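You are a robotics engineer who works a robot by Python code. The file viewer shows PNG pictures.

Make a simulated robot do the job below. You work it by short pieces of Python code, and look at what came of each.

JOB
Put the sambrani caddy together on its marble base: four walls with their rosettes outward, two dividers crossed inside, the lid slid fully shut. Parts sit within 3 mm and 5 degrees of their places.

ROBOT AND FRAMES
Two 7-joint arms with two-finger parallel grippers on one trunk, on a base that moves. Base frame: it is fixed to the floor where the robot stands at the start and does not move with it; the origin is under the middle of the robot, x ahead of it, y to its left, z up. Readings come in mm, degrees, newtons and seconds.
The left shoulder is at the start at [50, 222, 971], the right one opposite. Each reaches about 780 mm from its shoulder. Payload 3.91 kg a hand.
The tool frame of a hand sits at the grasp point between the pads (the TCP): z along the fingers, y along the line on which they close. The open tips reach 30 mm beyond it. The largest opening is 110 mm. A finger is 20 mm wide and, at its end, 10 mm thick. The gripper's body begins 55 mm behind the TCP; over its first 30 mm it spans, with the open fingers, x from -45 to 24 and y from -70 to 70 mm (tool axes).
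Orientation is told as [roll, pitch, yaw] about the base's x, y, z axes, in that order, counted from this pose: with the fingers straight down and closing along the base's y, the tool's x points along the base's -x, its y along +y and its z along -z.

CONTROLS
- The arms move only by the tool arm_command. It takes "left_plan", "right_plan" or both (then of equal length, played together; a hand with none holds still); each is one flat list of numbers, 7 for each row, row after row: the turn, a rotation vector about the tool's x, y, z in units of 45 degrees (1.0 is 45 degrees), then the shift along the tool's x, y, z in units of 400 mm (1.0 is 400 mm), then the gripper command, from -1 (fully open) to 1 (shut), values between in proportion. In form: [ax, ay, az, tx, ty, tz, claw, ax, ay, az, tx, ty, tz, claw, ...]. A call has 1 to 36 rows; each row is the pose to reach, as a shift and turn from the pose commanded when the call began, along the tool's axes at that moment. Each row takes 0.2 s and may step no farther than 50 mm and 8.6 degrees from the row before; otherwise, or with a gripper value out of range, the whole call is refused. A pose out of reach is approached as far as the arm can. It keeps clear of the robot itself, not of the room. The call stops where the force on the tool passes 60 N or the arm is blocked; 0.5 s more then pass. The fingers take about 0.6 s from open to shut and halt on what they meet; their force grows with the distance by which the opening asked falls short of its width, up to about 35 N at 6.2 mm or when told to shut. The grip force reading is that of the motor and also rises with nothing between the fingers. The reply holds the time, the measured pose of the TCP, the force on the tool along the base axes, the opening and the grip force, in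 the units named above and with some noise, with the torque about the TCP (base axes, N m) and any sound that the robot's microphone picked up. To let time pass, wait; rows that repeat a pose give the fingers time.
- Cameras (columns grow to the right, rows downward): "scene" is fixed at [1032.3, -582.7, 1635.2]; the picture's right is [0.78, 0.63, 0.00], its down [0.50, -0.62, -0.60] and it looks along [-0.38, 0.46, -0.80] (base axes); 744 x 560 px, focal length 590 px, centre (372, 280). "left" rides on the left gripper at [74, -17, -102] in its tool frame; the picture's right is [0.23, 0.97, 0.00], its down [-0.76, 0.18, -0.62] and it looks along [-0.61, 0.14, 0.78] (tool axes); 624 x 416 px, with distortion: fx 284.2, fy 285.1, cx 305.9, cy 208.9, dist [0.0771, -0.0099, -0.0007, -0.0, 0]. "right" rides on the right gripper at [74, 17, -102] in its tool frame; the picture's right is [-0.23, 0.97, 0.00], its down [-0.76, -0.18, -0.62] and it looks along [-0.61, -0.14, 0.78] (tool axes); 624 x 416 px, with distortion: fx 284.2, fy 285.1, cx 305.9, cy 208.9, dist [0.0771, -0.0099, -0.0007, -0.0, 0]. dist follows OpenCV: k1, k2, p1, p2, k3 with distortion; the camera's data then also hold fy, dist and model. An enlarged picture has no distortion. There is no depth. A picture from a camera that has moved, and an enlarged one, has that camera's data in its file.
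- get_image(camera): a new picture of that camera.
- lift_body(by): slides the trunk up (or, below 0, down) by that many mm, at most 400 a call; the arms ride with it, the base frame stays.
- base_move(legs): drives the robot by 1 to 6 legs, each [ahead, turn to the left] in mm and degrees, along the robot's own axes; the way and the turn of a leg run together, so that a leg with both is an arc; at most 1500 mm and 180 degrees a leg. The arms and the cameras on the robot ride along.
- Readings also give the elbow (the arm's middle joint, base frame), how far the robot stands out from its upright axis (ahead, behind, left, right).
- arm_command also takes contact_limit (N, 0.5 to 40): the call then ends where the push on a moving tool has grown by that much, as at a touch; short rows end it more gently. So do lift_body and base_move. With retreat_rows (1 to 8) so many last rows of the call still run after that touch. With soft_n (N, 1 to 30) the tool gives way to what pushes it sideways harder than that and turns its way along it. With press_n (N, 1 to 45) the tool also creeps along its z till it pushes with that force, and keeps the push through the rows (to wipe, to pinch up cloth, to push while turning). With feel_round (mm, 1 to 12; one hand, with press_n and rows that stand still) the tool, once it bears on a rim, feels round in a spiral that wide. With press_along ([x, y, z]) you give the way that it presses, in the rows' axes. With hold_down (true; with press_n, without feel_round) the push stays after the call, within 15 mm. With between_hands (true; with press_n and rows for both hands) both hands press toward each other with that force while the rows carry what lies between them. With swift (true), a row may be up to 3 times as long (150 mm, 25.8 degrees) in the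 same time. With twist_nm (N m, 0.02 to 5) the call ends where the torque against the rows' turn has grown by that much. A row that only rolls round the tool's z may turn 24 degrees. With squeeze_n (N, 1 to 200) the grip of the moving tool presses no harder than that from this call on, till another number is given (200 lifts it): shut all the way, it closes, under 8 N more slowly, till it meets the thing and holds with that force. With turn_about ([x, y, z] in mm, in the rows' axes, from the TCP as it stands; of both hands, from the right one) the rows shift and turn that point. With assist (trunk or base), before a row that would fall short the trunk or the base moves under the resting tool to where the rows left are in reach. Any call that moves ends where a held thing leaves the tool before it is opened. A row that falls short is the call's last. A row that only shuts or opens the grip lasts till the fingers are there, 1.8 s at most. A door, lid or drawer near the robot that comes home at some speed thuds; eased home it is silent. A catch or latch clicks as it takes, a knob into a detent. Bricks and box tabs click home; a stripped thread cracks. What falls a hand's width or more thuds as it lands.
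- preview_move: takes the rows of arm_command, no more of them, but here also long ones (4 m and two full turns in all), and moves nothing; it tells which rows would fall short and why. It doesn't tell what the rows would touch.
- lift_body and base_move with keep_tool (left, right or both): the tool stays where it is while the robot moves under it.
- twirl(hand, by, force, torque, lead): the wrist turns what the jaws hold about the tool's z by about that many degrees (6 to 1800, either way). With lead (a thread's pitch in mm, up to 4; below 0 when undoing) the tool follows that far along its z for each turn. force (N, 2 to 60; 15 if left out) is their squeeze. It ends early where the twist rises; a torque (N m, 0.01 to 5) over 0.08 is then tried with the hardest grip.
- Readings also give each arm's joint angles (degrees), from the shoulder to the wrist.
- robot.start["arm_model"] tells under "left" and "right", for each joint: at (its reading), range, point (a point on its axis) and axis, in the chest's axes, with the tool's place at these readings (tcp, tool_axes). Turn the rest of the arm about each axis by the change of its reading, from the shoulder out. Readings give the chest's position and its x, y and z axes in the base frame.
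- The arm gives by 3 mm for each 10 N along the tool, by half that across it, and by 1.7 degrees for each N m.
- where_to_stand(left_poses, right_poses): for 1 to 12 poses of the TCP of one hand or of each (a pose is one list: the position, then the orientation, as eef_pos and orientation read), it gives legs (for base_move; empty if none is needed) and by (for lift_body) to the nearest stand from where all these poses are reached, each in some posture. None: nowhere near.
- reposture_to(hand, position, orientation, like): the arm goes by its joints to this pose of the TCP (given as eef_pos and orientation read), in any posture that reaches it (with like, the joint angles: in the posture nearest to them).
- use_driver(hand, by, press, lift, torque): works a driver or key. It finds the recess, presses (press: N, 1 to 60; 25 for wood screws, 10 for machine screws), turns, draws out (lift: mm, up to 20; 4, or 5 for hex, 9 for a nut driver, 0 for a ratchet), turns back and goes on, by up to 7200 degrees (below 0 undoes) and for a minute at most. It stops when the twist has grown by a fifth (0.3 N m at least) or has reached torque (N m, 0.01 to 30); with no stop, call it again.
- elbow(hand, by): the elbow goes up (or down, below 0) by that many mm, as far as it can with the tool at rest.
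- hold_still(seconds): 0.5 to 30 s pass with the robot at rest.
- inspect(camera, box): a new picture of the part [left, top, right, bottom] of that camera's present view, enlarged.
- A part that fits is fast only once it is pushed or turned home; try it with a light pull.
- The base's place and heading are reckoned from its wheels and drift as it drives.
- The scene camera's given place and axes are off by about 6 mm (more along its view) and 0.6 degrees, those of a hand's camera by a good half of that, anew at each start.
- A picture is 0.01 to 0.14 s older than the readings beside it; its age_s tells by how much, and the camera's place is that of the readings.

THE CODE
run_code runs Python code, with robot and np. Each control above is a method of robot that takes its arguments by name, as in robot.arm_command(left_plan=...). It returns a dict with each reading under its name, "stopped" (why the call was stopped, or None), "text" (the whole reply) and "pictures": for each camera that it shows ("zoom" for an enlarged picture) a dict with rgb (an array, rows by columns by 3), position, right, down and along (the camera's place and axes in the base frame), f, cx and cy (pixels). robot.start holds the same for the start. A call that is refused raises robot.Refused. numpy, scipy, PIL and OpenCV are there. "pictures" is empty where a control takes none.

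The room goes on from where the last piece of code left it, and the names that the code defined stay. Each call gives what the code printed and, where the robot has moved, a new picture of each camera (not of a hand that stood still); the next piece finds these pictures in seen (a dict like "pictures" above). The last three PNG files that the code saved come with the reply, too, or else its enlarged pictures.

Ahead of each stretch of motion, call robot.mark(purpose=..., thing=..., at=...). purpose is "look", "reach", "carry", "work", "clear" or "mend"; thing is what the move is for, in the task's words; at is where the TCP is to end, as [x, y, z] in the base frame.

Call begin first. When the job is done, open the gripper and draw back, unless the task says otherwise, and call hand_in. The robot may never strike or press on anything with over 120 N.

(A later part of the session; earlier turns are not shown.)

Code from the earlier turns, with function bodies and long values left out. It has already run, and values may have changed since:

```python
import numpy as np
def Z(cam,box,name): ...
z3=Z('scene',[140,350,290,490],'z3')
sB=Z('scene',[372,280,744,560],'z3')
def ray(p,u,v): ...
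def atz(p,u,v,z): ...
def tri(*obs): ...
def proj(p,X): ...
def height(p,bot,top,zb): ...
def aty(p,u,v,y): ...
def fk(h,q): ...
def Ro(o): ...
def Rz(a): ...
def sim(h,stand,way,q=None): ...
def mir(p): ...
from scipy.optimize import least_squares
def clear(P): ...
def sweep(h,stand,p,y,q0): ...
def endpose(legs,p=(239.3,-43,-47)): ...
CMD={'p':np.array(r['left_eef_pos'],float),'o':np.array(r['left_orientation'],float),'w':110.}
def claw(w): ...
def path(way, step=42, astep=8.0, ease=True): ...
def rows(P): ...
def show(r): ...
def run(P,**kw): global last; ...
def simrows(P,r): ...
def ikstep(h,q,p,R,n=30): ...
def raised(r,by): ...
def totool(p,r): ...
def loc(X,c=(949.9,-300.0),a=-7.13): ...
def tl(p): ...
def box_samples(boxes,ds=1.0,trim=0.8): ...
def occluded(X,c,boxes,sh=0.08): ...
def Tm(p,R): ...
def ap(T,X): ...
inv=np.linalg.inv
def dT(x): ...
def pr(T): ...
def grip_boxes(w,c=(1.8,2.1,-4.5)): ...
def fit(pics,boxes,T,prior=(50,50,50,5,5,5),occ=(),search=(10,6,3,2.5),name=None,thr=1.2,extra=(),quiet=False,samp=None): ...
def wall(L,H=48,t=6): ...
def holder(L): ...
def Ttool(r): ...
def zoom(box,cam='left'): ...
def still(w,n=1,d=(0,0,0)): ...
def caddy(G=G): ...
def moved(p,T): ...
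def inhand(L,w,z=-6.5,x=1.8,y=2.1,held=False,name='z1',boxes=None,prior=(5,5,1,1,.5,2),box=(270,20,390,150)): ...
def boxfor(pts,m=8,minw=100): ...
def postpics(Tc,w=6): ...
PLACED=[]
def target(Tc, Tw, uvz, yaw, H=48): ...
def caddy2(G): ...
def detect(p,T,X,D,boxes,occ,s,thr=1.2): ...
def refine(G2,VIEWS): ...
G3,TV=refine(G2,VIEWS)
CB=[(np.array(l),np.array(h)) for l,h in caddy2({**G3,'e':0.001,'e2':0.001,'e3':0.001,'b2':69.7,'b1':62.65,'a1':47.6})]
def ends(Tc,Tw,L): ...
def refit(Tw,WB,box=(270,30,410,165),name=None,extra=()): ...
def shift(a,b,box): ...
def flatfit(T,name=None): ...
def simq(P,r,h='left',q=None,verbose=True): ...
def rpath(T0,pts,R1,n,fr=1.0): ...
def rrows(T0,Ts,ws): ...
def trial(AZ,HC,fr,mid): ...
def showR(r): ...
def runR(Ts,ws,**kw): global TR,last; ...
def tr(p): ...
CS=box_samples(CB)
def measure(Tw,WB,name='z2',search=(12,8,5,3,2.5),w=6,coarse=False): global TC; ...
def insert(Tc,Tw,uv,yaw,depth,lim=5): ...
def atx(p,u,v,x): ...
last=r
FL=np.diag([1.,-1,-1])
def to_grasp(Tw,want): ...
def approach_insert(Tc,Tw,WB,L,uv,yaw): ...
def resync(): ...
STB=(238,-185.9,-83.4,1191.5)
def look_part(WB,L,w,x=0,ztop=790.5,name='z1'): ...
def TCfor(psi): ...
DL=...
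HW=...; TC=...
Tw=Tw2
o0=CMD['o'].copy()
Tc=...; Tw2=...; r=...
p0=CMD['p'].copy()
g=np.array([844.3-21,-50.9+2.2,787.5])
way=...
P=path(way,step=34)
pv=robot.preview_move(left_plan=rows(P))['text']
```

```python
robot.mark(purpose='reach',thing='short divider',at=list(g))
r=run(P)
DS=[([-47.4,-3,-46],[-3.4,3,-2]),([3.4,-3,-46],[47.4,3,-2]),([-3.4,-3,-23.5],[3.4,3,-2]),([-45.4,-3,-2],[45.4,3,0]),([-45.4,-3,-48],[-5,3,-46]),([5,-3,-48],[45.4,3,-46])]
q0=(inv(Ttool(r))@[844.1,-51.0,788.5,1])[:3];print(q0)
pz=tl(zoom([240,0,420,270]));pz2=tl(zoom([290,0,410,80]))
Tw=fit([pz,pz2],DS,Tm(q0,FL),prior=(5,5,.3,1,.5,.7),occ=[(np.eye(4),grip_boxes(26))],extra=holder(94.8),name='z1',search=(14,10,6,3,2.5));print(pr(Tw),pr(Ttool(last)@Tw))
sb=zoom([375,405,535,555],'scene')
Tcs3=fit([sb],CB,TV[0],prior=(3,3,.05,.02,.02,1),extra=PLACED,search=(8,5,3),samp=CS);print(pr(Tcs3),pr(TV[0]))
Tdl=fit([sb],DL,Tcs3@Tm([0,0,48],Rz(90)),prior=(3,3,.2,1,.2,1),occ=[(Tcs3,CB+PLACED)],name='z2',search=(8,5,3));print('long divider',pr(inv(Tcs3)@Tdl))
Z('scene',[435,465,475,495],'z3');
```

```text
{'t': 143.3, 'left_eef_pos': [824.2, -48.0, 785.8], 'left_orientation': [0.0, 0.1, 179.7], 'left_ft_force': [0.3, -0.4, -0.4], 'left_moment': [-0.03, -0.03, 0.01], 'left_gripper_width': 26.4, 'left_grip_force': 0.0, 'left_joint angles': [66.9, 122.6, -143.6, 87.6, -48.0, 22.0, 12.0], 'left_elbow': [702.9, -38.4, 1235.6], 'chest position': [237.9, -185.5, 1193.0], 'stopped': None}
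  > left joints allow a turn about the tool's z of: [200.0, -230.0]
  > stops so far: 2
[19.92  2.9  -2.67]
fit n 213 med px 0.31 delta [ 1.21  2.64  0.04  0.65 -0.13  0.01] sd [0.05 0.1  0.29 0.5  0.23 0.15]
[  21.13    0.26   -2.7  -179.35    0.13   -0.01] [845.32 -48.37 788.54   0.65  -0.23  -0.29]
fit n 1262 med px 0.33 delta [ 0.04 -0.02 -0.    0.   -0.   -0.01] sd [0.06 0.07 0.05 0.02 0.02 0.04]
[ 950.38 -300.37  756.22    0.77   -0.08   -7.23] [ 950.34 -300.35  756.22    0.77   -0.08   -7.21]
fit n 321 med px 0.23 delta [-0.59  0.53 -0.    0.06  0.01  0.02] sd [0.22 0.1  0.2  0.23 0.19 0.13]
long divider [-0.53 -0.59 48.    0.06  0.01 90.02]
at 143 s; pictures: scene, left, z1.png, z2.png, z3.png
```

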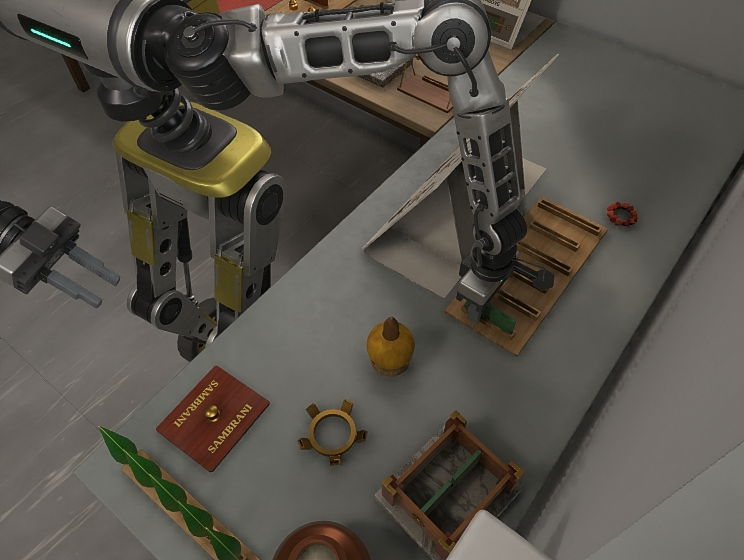

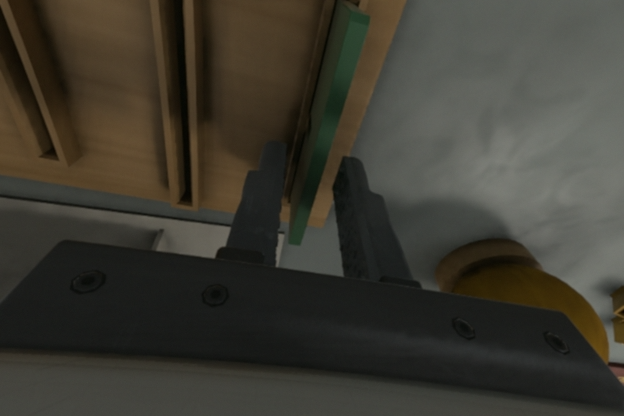

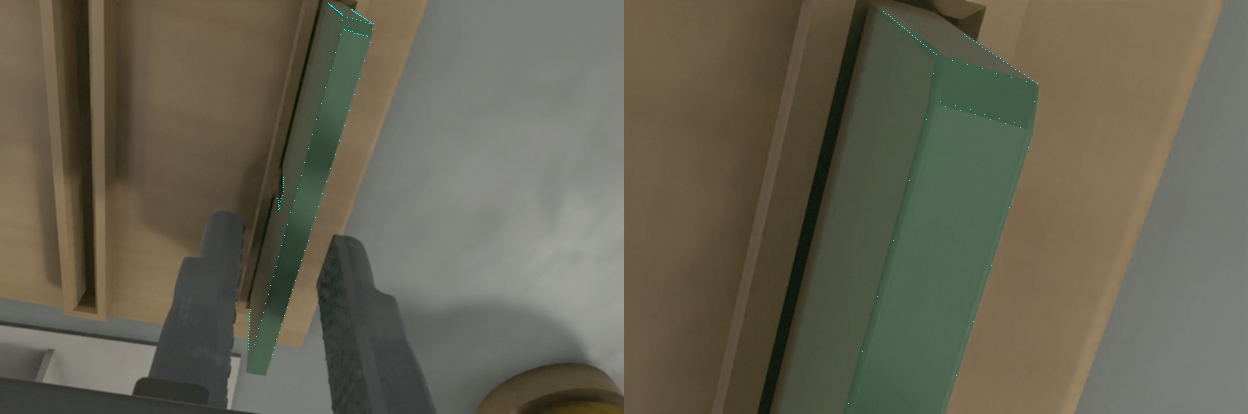

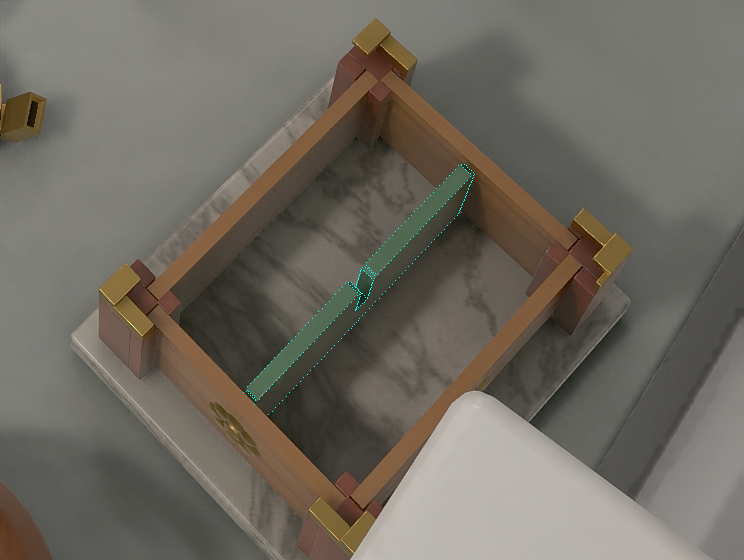

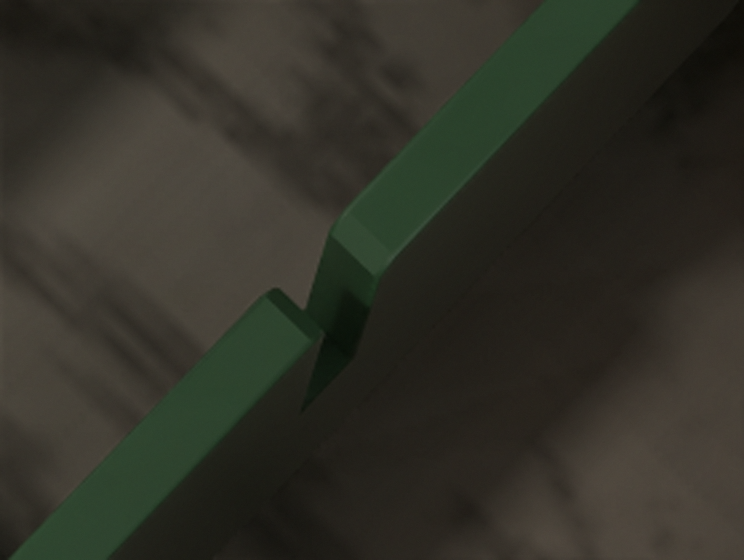

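```python
p=to_grasp(Tw,[20.2,2.1,-2.7]);o=CMD['o'].copy()
r=run(np.array([np.r_[p,o,16],np.r_[p,o,0],np.r_[p,o,0]]),squeeze_n=24)
if 3.5<r['left_gripper_width']<7 and abs(r['left_ft_force'][1])<3:
    TC=TCfor(171.6)
    goal=ap(TC,[-20.6,2.1,0]);goal[2]=856
    robot.mark(purpose='carry',thing='short divider',at=[goal[0],goal[1],796])
    p0=CMD['p'].copy()
    way=[(p0+[0,0,24],179.7,0),(p0+[2,-6,60],179,0),([868,-160,878],175,0),(goal+[-6,24,20],172,0),(goal+[0,0,10],171.6,0),(goal,171.6,0)]
    r=run(path(way,step=30,astep=7.5))
    if not r['stopped']:
        Tw=refit(Tm([20.2,2.2,-2.7],FL),DS,name='z1',box=(240,0,450,150))
        Tc=measure(Tw,DS,'z2',coarse=True);ends(Tc,Tw,94.8)
        def longdiv(Tc,name=None):
            T=fit([tl(zoom([190,30,480,220]))],DL,Tc@Tm([-.5,-.3,47.5],Rz(90)),prior=(1,2,.5,1,.2,1),occ=[(Tc,CB+PLACED),(Tw,DS),(np.eye(4),grip_boxes(6))],name=name,search=(8,5,3));print('long divider',pr(inv(Tc)@T))
        longdiv(Tc,'z3')
```

```text
{'t': 144.9, 'left_eef_pos': [825.3, -46.5, 784.5], 'left_orientation': [-0.1, 0.1, 179.7], 'left_ft_force': [0.2, -0.2, -1.1], 'left_moment': [0.02, 0.01, 0.01], 'left_gripper_width': 5.3, 'left_grip_force': 21.4, 'left_joint angles': [67.2, 122.8, -143.8, 87.3, -47.9, 22.2, 11.7], 'left_elbow': [698.3, -38.7, 1234.4], 'chest position': [237.9, -185.5, 1193.0], 'stopped': None}
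  > left_mean force: [0.33, 0.08, 0.2]
  > right_mean force: [-0.1, 0.21, -0.09]
  > left joints allow a turn about the tool's z of: [200.0, -230.0]
  > stops so far: 2
{'t': 148.2, 'left_eef_pos': [932.6, -333.3, 853.7], 'left_orientation': [0.2, 0.1, 171.5], 'left_ft_force': [0.2, -0.6, -0.8], 'left_moment': [-0.03, 0.01, 0.0], 'left_gripper_width': 5.3, 'left_grip_force': 21.4, 'left_joint angles': [33.3, 96.9, -76.4, 68.7, -65.0, 53.4, 39.1], 'left_elbow': [760.9, -170.5, 1208.7], 'chest position': [237.9, -185.5, 1192.8], 'stopped': None}
  > left joints allow a turn about the tool's z of: [210.0, -130.0]
  > stops so far: 2
fit n 186 med px 0.40 delta [-0.2  -0.25  0.04  0.55 -0.19  0.13] sd [0.08 0.16 0.62 0.18 0.18 0.19]
in hand [  20.      2.45   -2.74 -179.46    0.19   -0.13]
coarse [ 0.92  0.8   1.6  -1.5 ]
fit n 978 med px 0.41 delta [-0.03 -0.2  -0.06  0.16 -0.22  0.  ] sd [0.04 0.04 0.06 0.08 0.06 0.03]
caddy in base [ 952.53 -336.23  749.24    0.16   -0.22   -8.4 ]
part in caddy [  0.26  -2.19 107.25   0.18  -0.07   0.03]
ends [47.71 -2.02 59.31] [-47.09  -2.06  59.2 ]
fit n 285 med px 0.27 delta [-0.08  0.04 -0.04  0.04 -0.   -0.11] sd [0.14 0.14 0.35 0.19 0.18 0.1 ]
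long divider [-0.54 -0.38 47.46  0.04 -0.   89.89]
at 148 s; pictures: scene, left, z1.png, z2.png, z3.png
```

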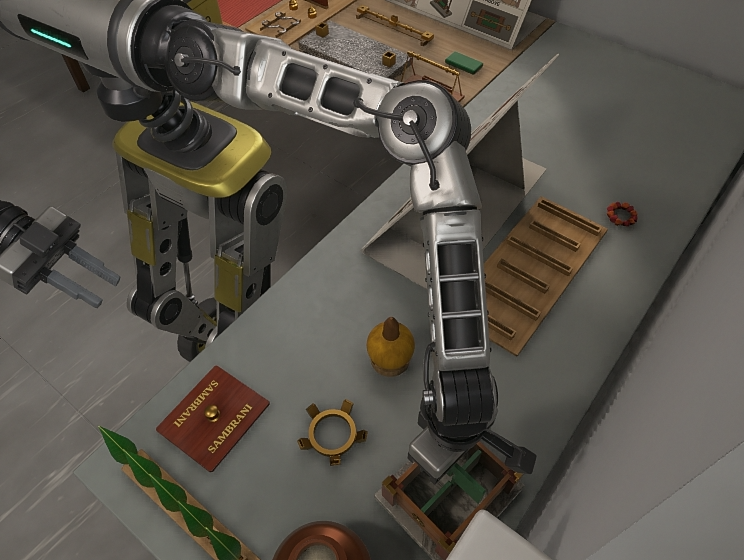

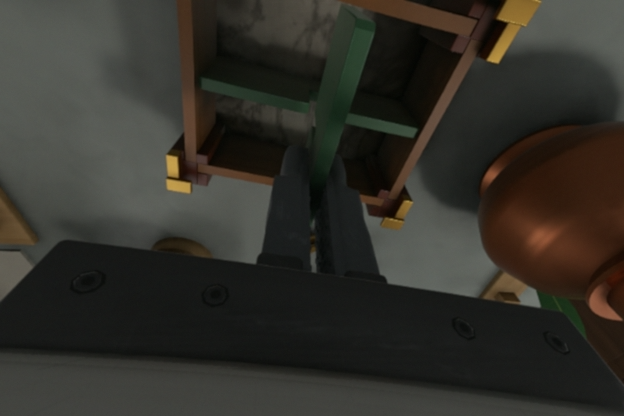

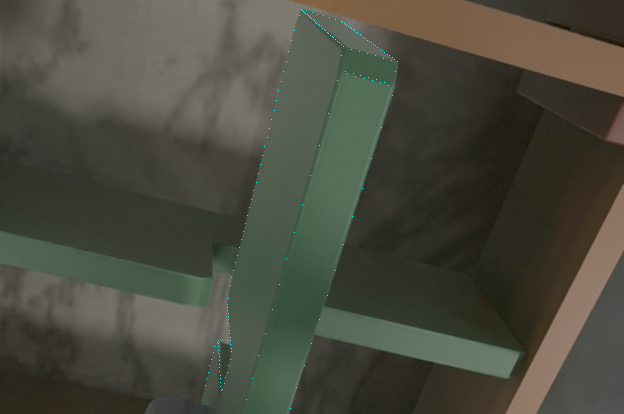

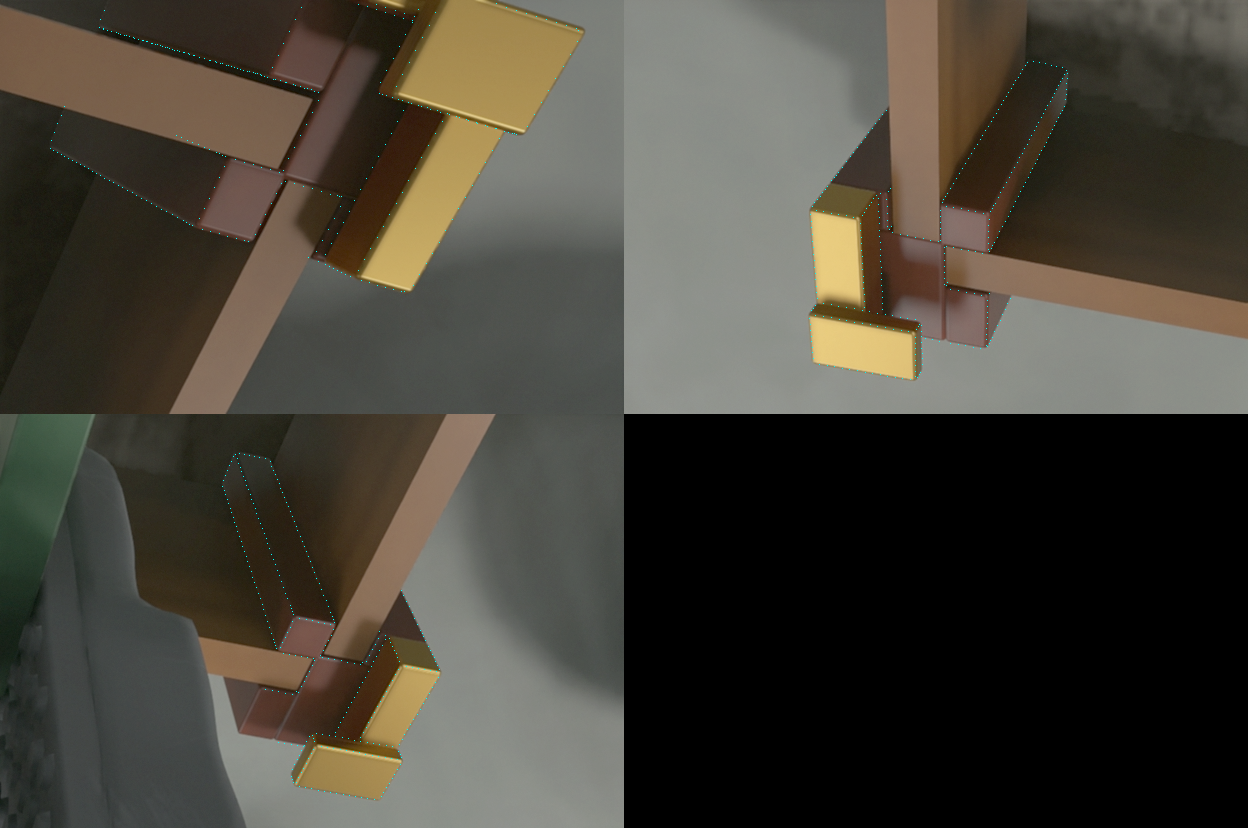

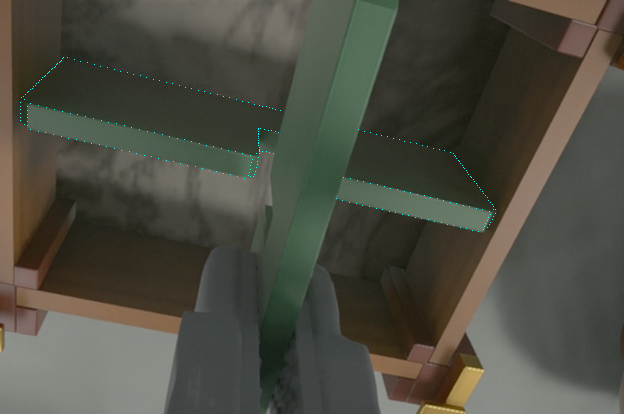

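```python
p,o=target(Tc,Tw,[-.2,-.35,28],0,HW)
r=run(np.array([np.r_[p+[0,0,d],o,0] for d in(29,27,25,23,21,19,16,12,8,4,0)]),contact_limit=5)
if r['stopped']:CMD['p']=np.r_[p[:2],r['left_eef_pos'][2]+1];CMD['o']=o.copy()
Tc=measure(Tw,DS,'z2',coarse=True);ends(Tc,Tw,94.8);longdiv(Tc,'z3')
```

```text
lower edge now [ 0.31 -2.04 59.26] -> cmd [ 931.23 -330.66  824.74] [  0.     0.   171.57] shift [ -0.26   1.75 -31.26]
{'t': 150.9, 'left_eef_pos': [930.6, -329.4, 824.1], 'left_orientation': [0.2, 0.1, 171.5], 'left_ft_force': [0.2, 0.4, 0.0], 'left_moment': [0.0, 0.01, 0.01], 'left_gripper_width': 5.3, 'left_grip_force': 20.9, 'left_joint angles': [31.5, 93.2, -78.7, 65.4, -62.8, 49.6, 37.3], 'left_elbow': [759.6, -179.0, 1192.6], 'chest position': [237.9, -185.5, 1192.8], 'stopped': None}
  > left joints allow a turn about the tool's z of: [210.0, -130.0]
  > stops so far: 2
coarse [ 0.88 -0.8  -0.8   1.5 ]
fit n 820 med px 0.48 delta [ 0.06  0.24  1.08  0.21 -0.09 -0.12] sd [0.05 0.06 0.07 0.09 0.09 0.05]
caddy in base [ 951.72 -336.67  751.82    0.21   -0.09   -8.52]
part in caddy [-1.84  1.9  75.06  0.14 -0.19  0.15]
ends [45.72  2.14 27.22] [-49.08   1.89  26.9 ]
fit n 252 med px 0.29 delta [ 0.01  0.69 -0.05 -0.57  0.05  0.05] sd [0.19 0.13 0.3  0.19 0.18 0.11]
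long divider [-1.19 -0.29 47.45 -0.57  0.05 90.05]
at 151 s; pictures: scene, left, z2.png, z3.png
```

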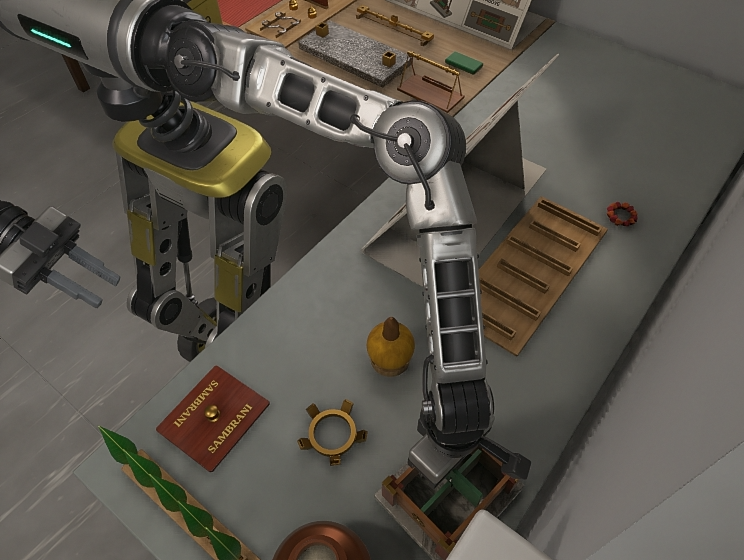

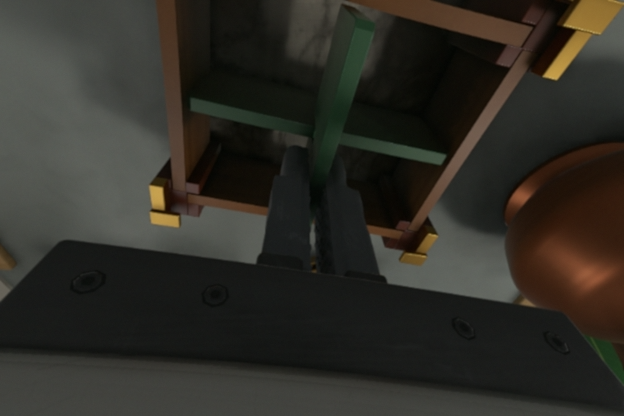

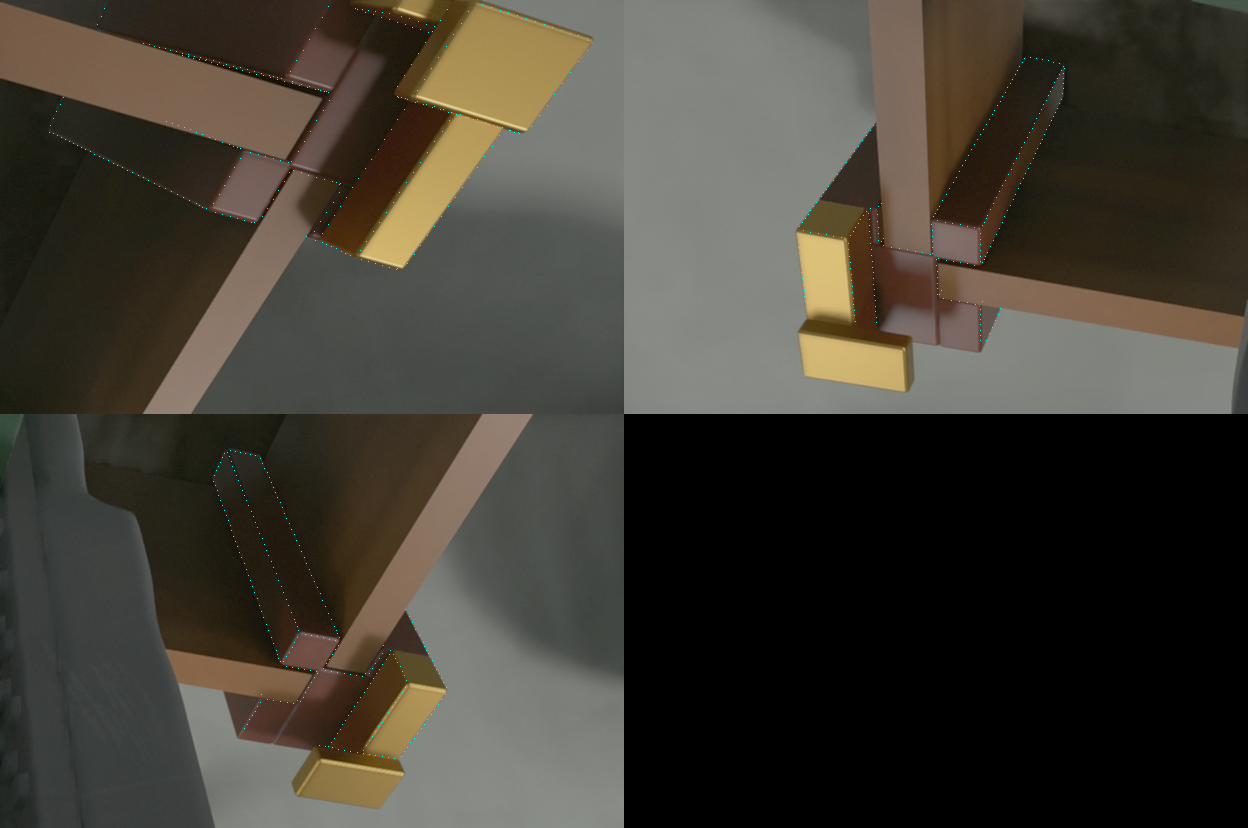

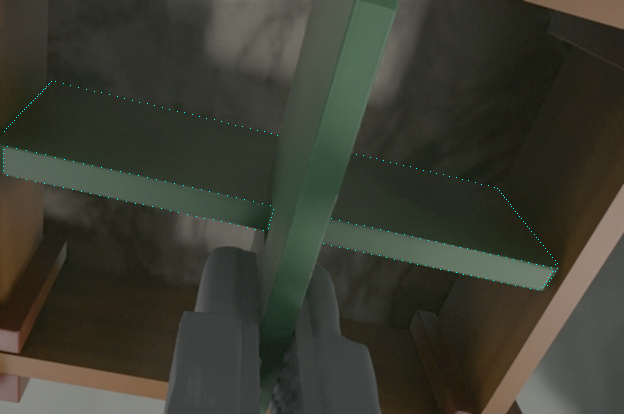

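```python
p,o=target(Tc,Tw,[-.4,-.3,26.5],0,HW)
r=run(np.array([np.r_[p,o,0]]),contact_limit=5)
Tc=measure(Tw,DS,None,coarse=True);ends(Tc,Tw,94.8);longdiv(Tc,'z1')
b=ap(inv(Tc)@Tw,[0,0,-HW])
if abs(b[0]+.4)<1 and abs(b[1]+.3)<1.0:
    r=insert(Tc,Tw,[-.4,-.3],0,b[2]+1.5,lim=5)
    Tw2=refit(Tw,DS,box=(240,0,450,150))
    Tc=measure(Tw2,DS,None,coarse=True);ends(Tc,Tw2,94.8);longdiv(Tc,'z2')
    Z('right',[260,40,370,150],'z3')
```

```text
lower edge now [-1.68  2.01 27.06] -> cmd [ 932.17 -333.08  824.18] [  0.     0.   171.42] shift [ 0.94 -2.42 -0.56]
{'t': 151.6, 'left_eef_pos': [932.5, -332.8, 822.5], 'left_orientation': [0.2, 0.1, 171.5], 'left_ft_force': [-0.3, -0.6, -0.2], 'left_moment': [0.02, 0.03, -0.01], 'left_gripper_width': 5.3, 'left_grip_force': 21.5, 'left_joint angles': [31.6, 92.7, -78.4, 64.7, -63.1, 50.0, 37.3], 'left_elbow': [760.2, -180.8, 1190.6], 'chest position': [238.0, -185.5, 1192.8], 'stopped': None}
  > left joints allow a turn about the tool's z of: [210.0, -130.0]
  > stops so far: 2
coarse [ 0.92  0.8  -0.8  -1.5 ]
fit n 810 med px 0.48 delta [ 0.55  0.04  0.39  0.25 -0.05 -0.04] sd [0.05 0.06 0.07 0.1  0.09 0.05]
caddy in base [ 952.94 -337.62  750.71    0.25   -0.05   -8.56]
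part in caddy [-0.86 -0.37 74.58  0.09 -0.23  0.19]
ends [46.74 -0.13 26.77] [-48.06  -0.45  26.39]
fit n 263 med px 0.26 delta [-0.02  0.32 -0.15 -0.12  0.04  0.06] sd [0.18 0.14 0.32 0.18 0.17 0.1 ]
long divider [-0.82 -0.32 47.35 -0.12  0.04 90.06]
lower edge now [-0.66 -0.29 26.58] -> cmd [ 932.45 -333.06  824.18] [  0.     0.   171.23] shift [0.27 0.02 0.  ]
{'t': 154.1, 'left_eef_pos': [933.4, -332.6, 794.2], 'left_orientation': [0.2, 0.1, 171.5], 'left_ft_force': [0.2, -0.3, 0.1], 'left_moment': [0.01, 0.0, -0.03], 'left_gripper_width': 5.3, 'left_grip_force': 21.7, 'left_joint angles': [30.0, 88.2, -79.5, 59.7, -61.1, 47.8, 34.9], 'left_elbow': [760.9, -193.1, 1169.5], 'chest position': [238.0, -185.5, 1192.8], 'stopped': None}
  > left joints allow a turn about the tool's z of: [200.0, -130.0]
  > stops so far: 2
fit n 120 med px 0.25 delta [-0.12 -0.02  0.02  0.05  0.2   0.04] sd [0.1  0.18 0.63 0.16 0.64 0.19]
in hand [  19.88    2.47   -2.76 -179.4    -0.01   -0.17]
coarse [ 0.84 -0.8  -0.    0.  ]
fit n 432 med px 0.42 delta [-0.03  0.33  1.02  0.02 -0.1   0.28] sd [0.08 0.11 0.19 0.15 0.08 0.08]
caddy in base [ 952.17 -337.17  751.73    0.02   -0.1    -8.29]
part in caddy [ 0.72 -0.7  45.28  0.38  0.02 -0.04]
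ends [48.1  -0.42 -2.74] [-46.7   -0.35  -2.71]
fit n 253 med px 0.30 delta [-0.09 -1.54 -0.28  0.15 -0.07  0.03] sd [0.13 0.19 0.33 0.18 0.16 0.11]
long divider [ 1.04 -0.39 47.22  0.15 -0.07 90.03]
at 154 s; pictures: scene, left, z1.png, z2.png, z3.png
```

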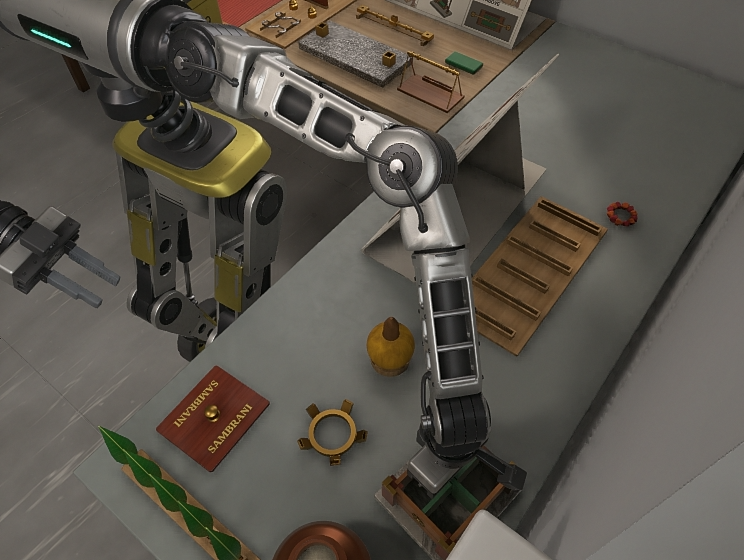

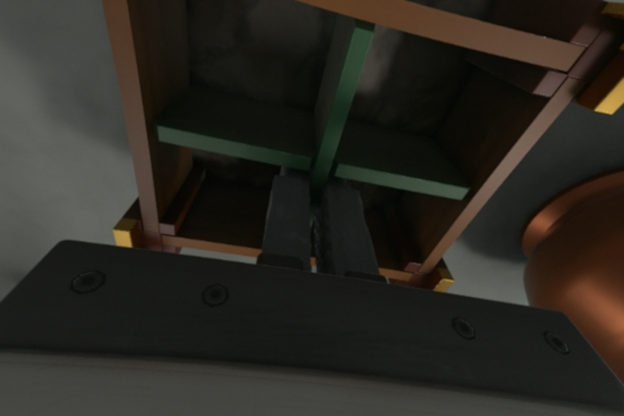

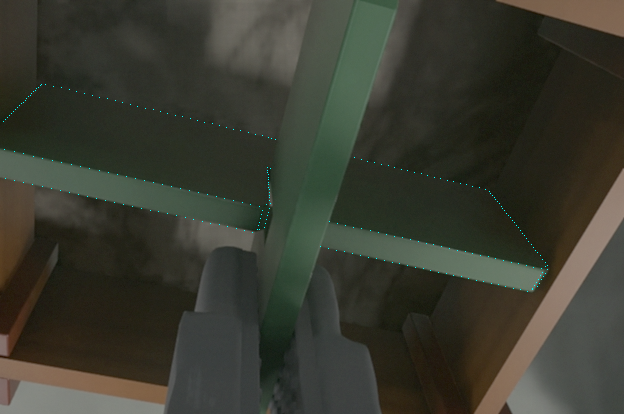

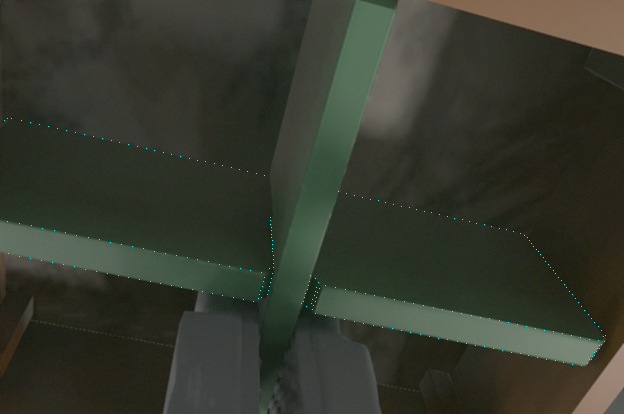

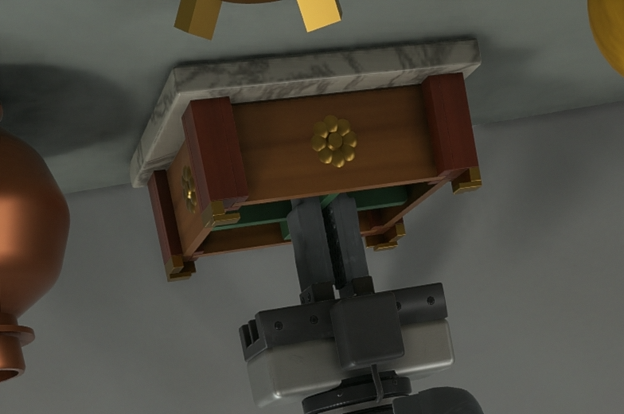

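```python
p0=CMD['p'].copy();o0=CMD['o'].copy()
r=run(np.array([np.r_[p0+[-.5,.1,-d],o0,0] for d in(.5,1,1.5,2,2.5,3)]),contact_limit=3)
robot.mark(purpose='clear',thing='short divider',at=list(p0+[0,0,55]))
r=run(still(20,1));resync()
TCt=Tm([949.7,-335.1,750.8],Rz(-8.4));S2O=TCt@inv(TV[0])
zl=Z('scene',[145,355,285,480],'z1');zlo=moved(zl,S2O)
kr=Z('right',[200,0,300,60],'z2')
ks=Z('scene',[195,398,230,428],'z3')
z3o=moved(z3,S2O)
Q=np.array([atz(z3o,*q,740.5) for q in [(376,60),(591,206),(355,487),(134,318)]]);print(Q,Q.mean(0),[np.linalg.norm(Q[i]-Q[i-1]) for i in range(4)],np.degrees(np.arctan2(*(Q[1]-Q[0])[1::-1])))
print('coconut',atz(moved(sB,S2O),36,132,787),atz(moved(sB,S2O),85,132,787))
```

```text
{'t': 155.7, 'left_eef_pos': [934.0, -333.3, 793.7], 'left_orientation': [0.2, 0.1, 171.5], 'left_ft_force': [-0.2, -0.3, 0.1], 'left_moment': [0.01, 0.05, -0.05], 'left_gripper_width': 5.3, 'left_grip_force': 21.6, 'left_joint angles': [30.0, 88.1, -79.4, 59.9, -61.2, 47.8, 35.1], 'left_elbow': [760.9, -193.1, 1169.5], 'chest position': [237.9, -185.5, 1192.8], 'stopped': "stopped in row 5 (left hand): the force on the tool changed by as much as was asked; the commanded pose now lies on the row's line, as far along as the tool got"}
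  > left joints allow a turn about the tool's z of: [200.0, -130.0]
  > stops so far: 2
  > stopped in row 5 (left hand): the force on the tool changed by as much as was asked; the commanded pose now lies on the row's line, as far along as the tool got
{'t': 156.0, 'left_eef_pos': [934.0, -333.3, 793.7], 'left_orientation': [0.2, 0.1, 171.5], 'left_ft_force': [-0.1, -0.4, 0.2], 'left_moment': [-0.01, 0.02, 0.01], 'left_gripper_width': 20.4, 'left_grip_force': 0.1, 'left_joint angles': [30.0, 88.1, -79.4, 59.9, -61.2, 47.8, 35.1], 'left_elbow': [760.9, -193.1, 1169.5], 'chest position': [237.9, -185.5, 1192.8], 'stopped': None}
  > left_mean force: [-0.14, 0.04, 0.08]
  > right_mean force: [-0.12, 0.23, 0.22]
  > left joints allow a turn about the tool's z of: [200.0, -130.0]
  > stops so far: 2
[[ 518.46 -399.3   740.5 ]
 [ 637.76 -392.1   740.5 ]
 [ 646.45 -530.58  740.5 ]
 [ 526.77 -537.9   740.5 ]] [ 582.36 -464.97  740.5 ] [np.float64(138.85423336726214), np.float64(119.52388308405814), np.float64(138.7551907518805), np.float64(119.90099620128255)] 3.453334499711441
coconut [ 746.92 -211.06  787.  ] [ 778.87 -186.56  787.  ]
at 156 s; pictures: scene, left, z1.png, z2.png, z3.png
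```

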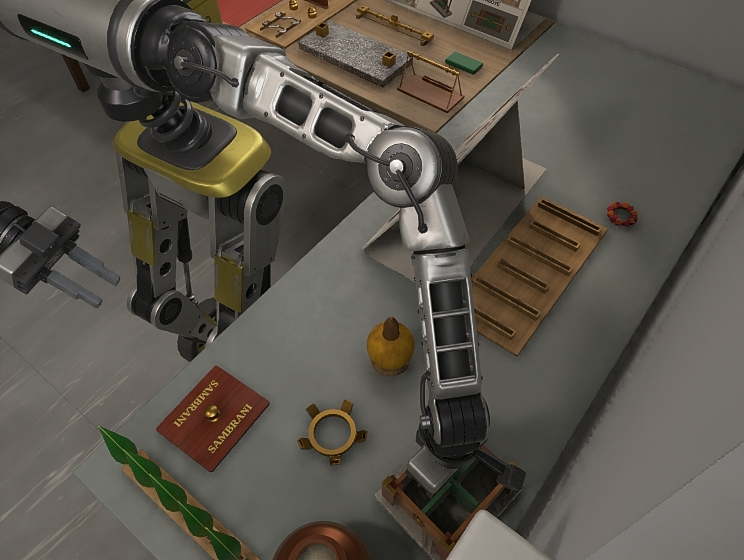

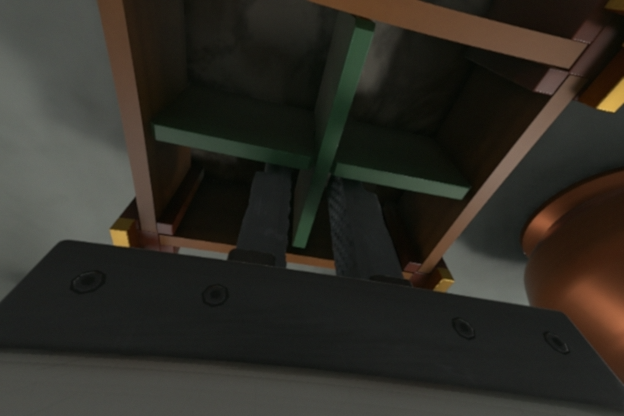

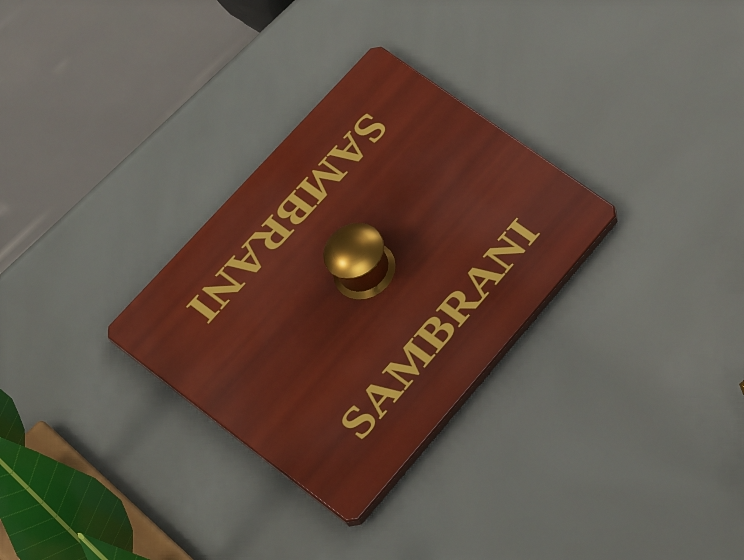

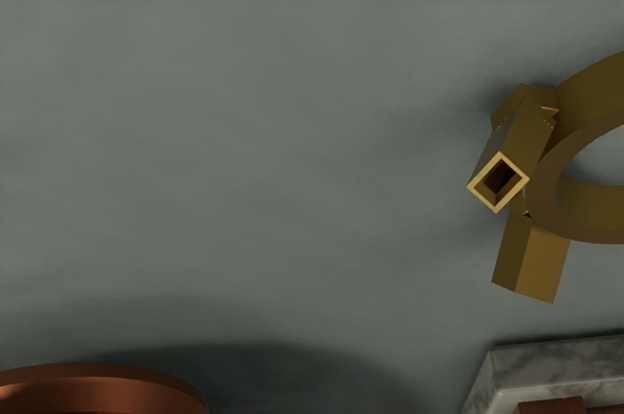

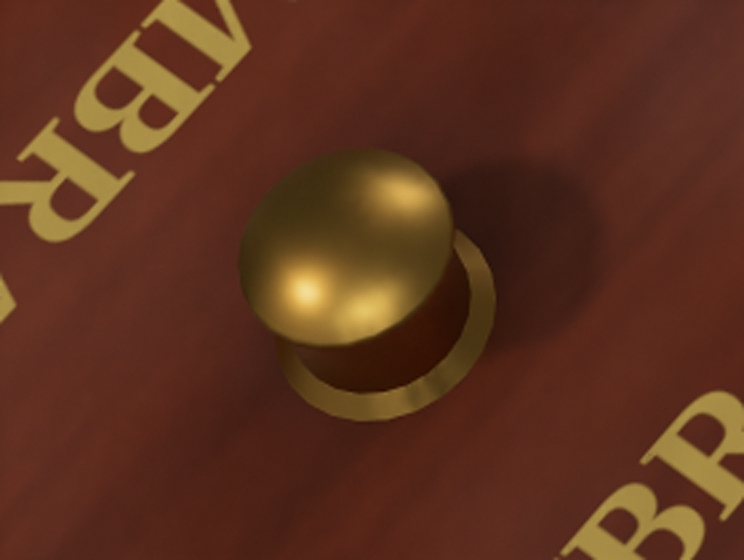

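```python
rc=zoom([260,40,370,125],'right')
Tcr=fit([rc],CB,TCt,prior=(10,10,10,.5,.5,1),extra=PLACED,search=(30,20,12,8,5,3),samp=CS,name='z1');print(pr(Tcr))
cr=Z('right',[350,0,490,93],'z2');cs=Z('scene',[345,310,440,382],'z3')
```

```text
fit n 1185 med px 0.34 delta [-1.83  3.4   1.69  0.05 -0.41  0.05] sd [0.54 0.21 0.15 0.06 0.08 0.08]
[ 948.39 -331.46  752.49    0.05   -0.41   -8.35]
at 156 s; pictures: z1.png, z2.png, z3.png
```

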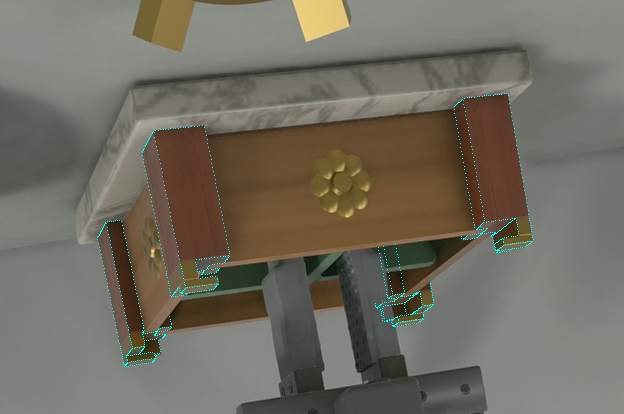

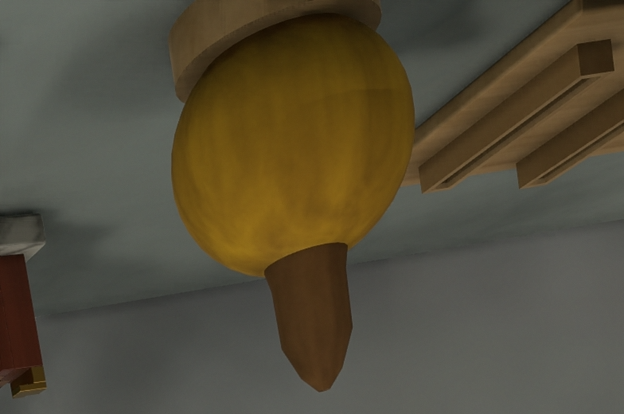

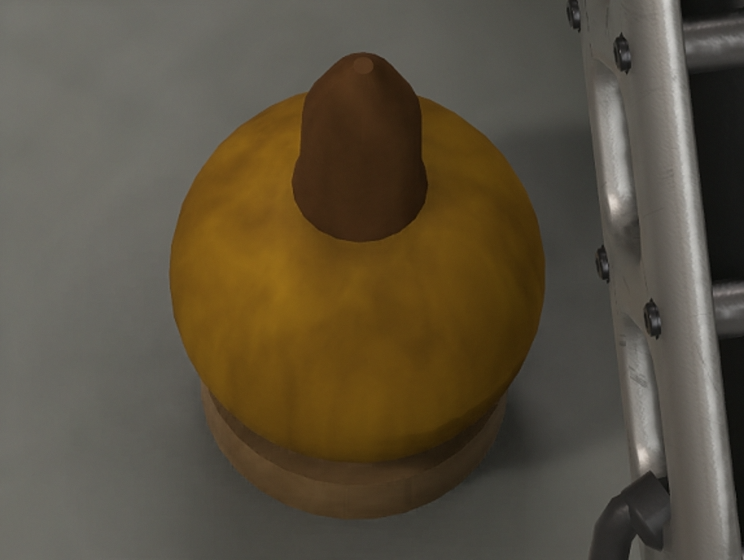

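```python
crc=moved(cr,inv(Tcr));csc=moved(cs,inv(TV[0]))
print('tip',tri((crc,323,391),(csc,363,65)))
sil=[(crc,q) for q in[(172,165),(178,120),(180,212),(205,252),(240,272),(375,221),(402,180),(414,125),(402,66),(370,28)]]+[(csc,q) for q in[(169,272),(180,205),(215,147),(265,107),(465,117),(515,172),(545,270),(530,350),(190,355),(360,463)]]
def f(x):
    out=[]
    for p,q in sil:
        o,d=ray(p,*q);s=np.array([x[3],x[3],x[4]]);o=(o-x[:3])/s;d=d/s;d/=np.linalg.norm(d)
        out.append((np.linalg.norm(o-(o@d)*d)-1)*x[3])
    return out
s=least_squares(f,[-218,93,36,40,45]);print(s.x,s.fun);CO=s.x
def cocogap(uc,vc=0,z=50,a=61,b=70.3):
    R=CO[3]*np.sqrt(max(0,1-((z-CO[2])/CO[4])**2))
    return min(np.hypot(uc-a+dx-CO[0],vc+b-dy-CO[1]) for dx,dy in((0,2),(1,1),(2,0)))-R
for uc in(-125,-126,-128,-131):print(uc,[round(cocogap(uc,0,z),1) for z in(50,55,60,65,70,80)])
lc=moved(zl,inv(TV[0]))
LB=[([-60.75,-70.25,-6],[60.75,70.25,0])]
Tl=fit([lc],LB,inv(TCt)@Tm([582.4,-465,740.5],Rz(3.5)),prior=(3,3,.05,.05,.05,1),search=(8,5,3),name='z1');print(pr(Tl),pr(TCt@Tl))
ll=moved(lc,inv(Tl));print(*[atz(ll,*q,0)[:2] for q in[(371,48),(382,47),(613,206),(615,216),(357,519),(346,521),(109,335),(109,325)]])
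lk=moved(moved(ks,inv(TV[0])),inv(Tl));print('collar',*[atz(lk,*q,1)[:2] for q in[(495,300),(370,421),(280,362)]],'neck',*[atz(lk,*q,1.5)[:2] for q in[(470,292),(365,392)]],'head',height(lk,proj(lk,[0,0,0.])[0],(346,247),0))
Z('scene',[255,392,280,415],'z2');Z('scene',[198,458,226,480],'z3');
```

```text
tip (array([-221.12,   96.82,  113.53]), [0.1, 0.1])
[-221.4    97.07   31.1    39.97   39.54] [-0.35  0.34 -0.4   0.17  0.18 -0.73 -0.17 -0.33 -0.25  0.02 -0.01  0.33
  0.37  0.37  0.51  0.04  0.04  0.18 -0.45  0.16]
-125 [np.float64(10.5), np.float64(13.8), np.float64(18.3), np.float64(25.1), np.float64(38.5), np.float64(45.6)]
-126 [np.float64(9.7), np.float64(13.0), np.float64(17.6), np.float64(24.3), np.float64(37.7), np.float64(44.8)]
-128 [np.float64(8.2), np.float64(11.5), np.float64(16.1), np.float64(22.8), np.float64(36.2), np.float64(43.3)]
-131 [np.float64(6.0), np.float64(9.3), np.float64(13.9), np.float64(20.6), np.float64(34.0), np.float64(41.1)]
fit n 191 med px 0.38 delta [-0.21  0.29 -0.   -0.   -0.   -0.13] sd [0.14 0.18 0.05 0.05 0.05 0.16]
[-344.65 -181.92  -10.3    -0.     -0.     11.77] [ 582.17 -464.72  740.5    -0.     -0.      3.37]
[-60.55  66.87] [-57.38  69.54] [57.87 69.04] [61.03 66.45] [ 60.46 -67.75] [ 57.84 -70.36] [-58.23 -69.41] [-61.  -66.8]
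collar [8.36 7.01] [ 6.9  -9.53] [ -4.96 -10.04] neck [5.92 6.12] [ 4.58 -7.66] head (array([ 0.03, -0.08,  0.  ]), array([-0.07, -0.36, 17.02]))
at 156 s; pictures: z1.png, z2.png, z3.png
```

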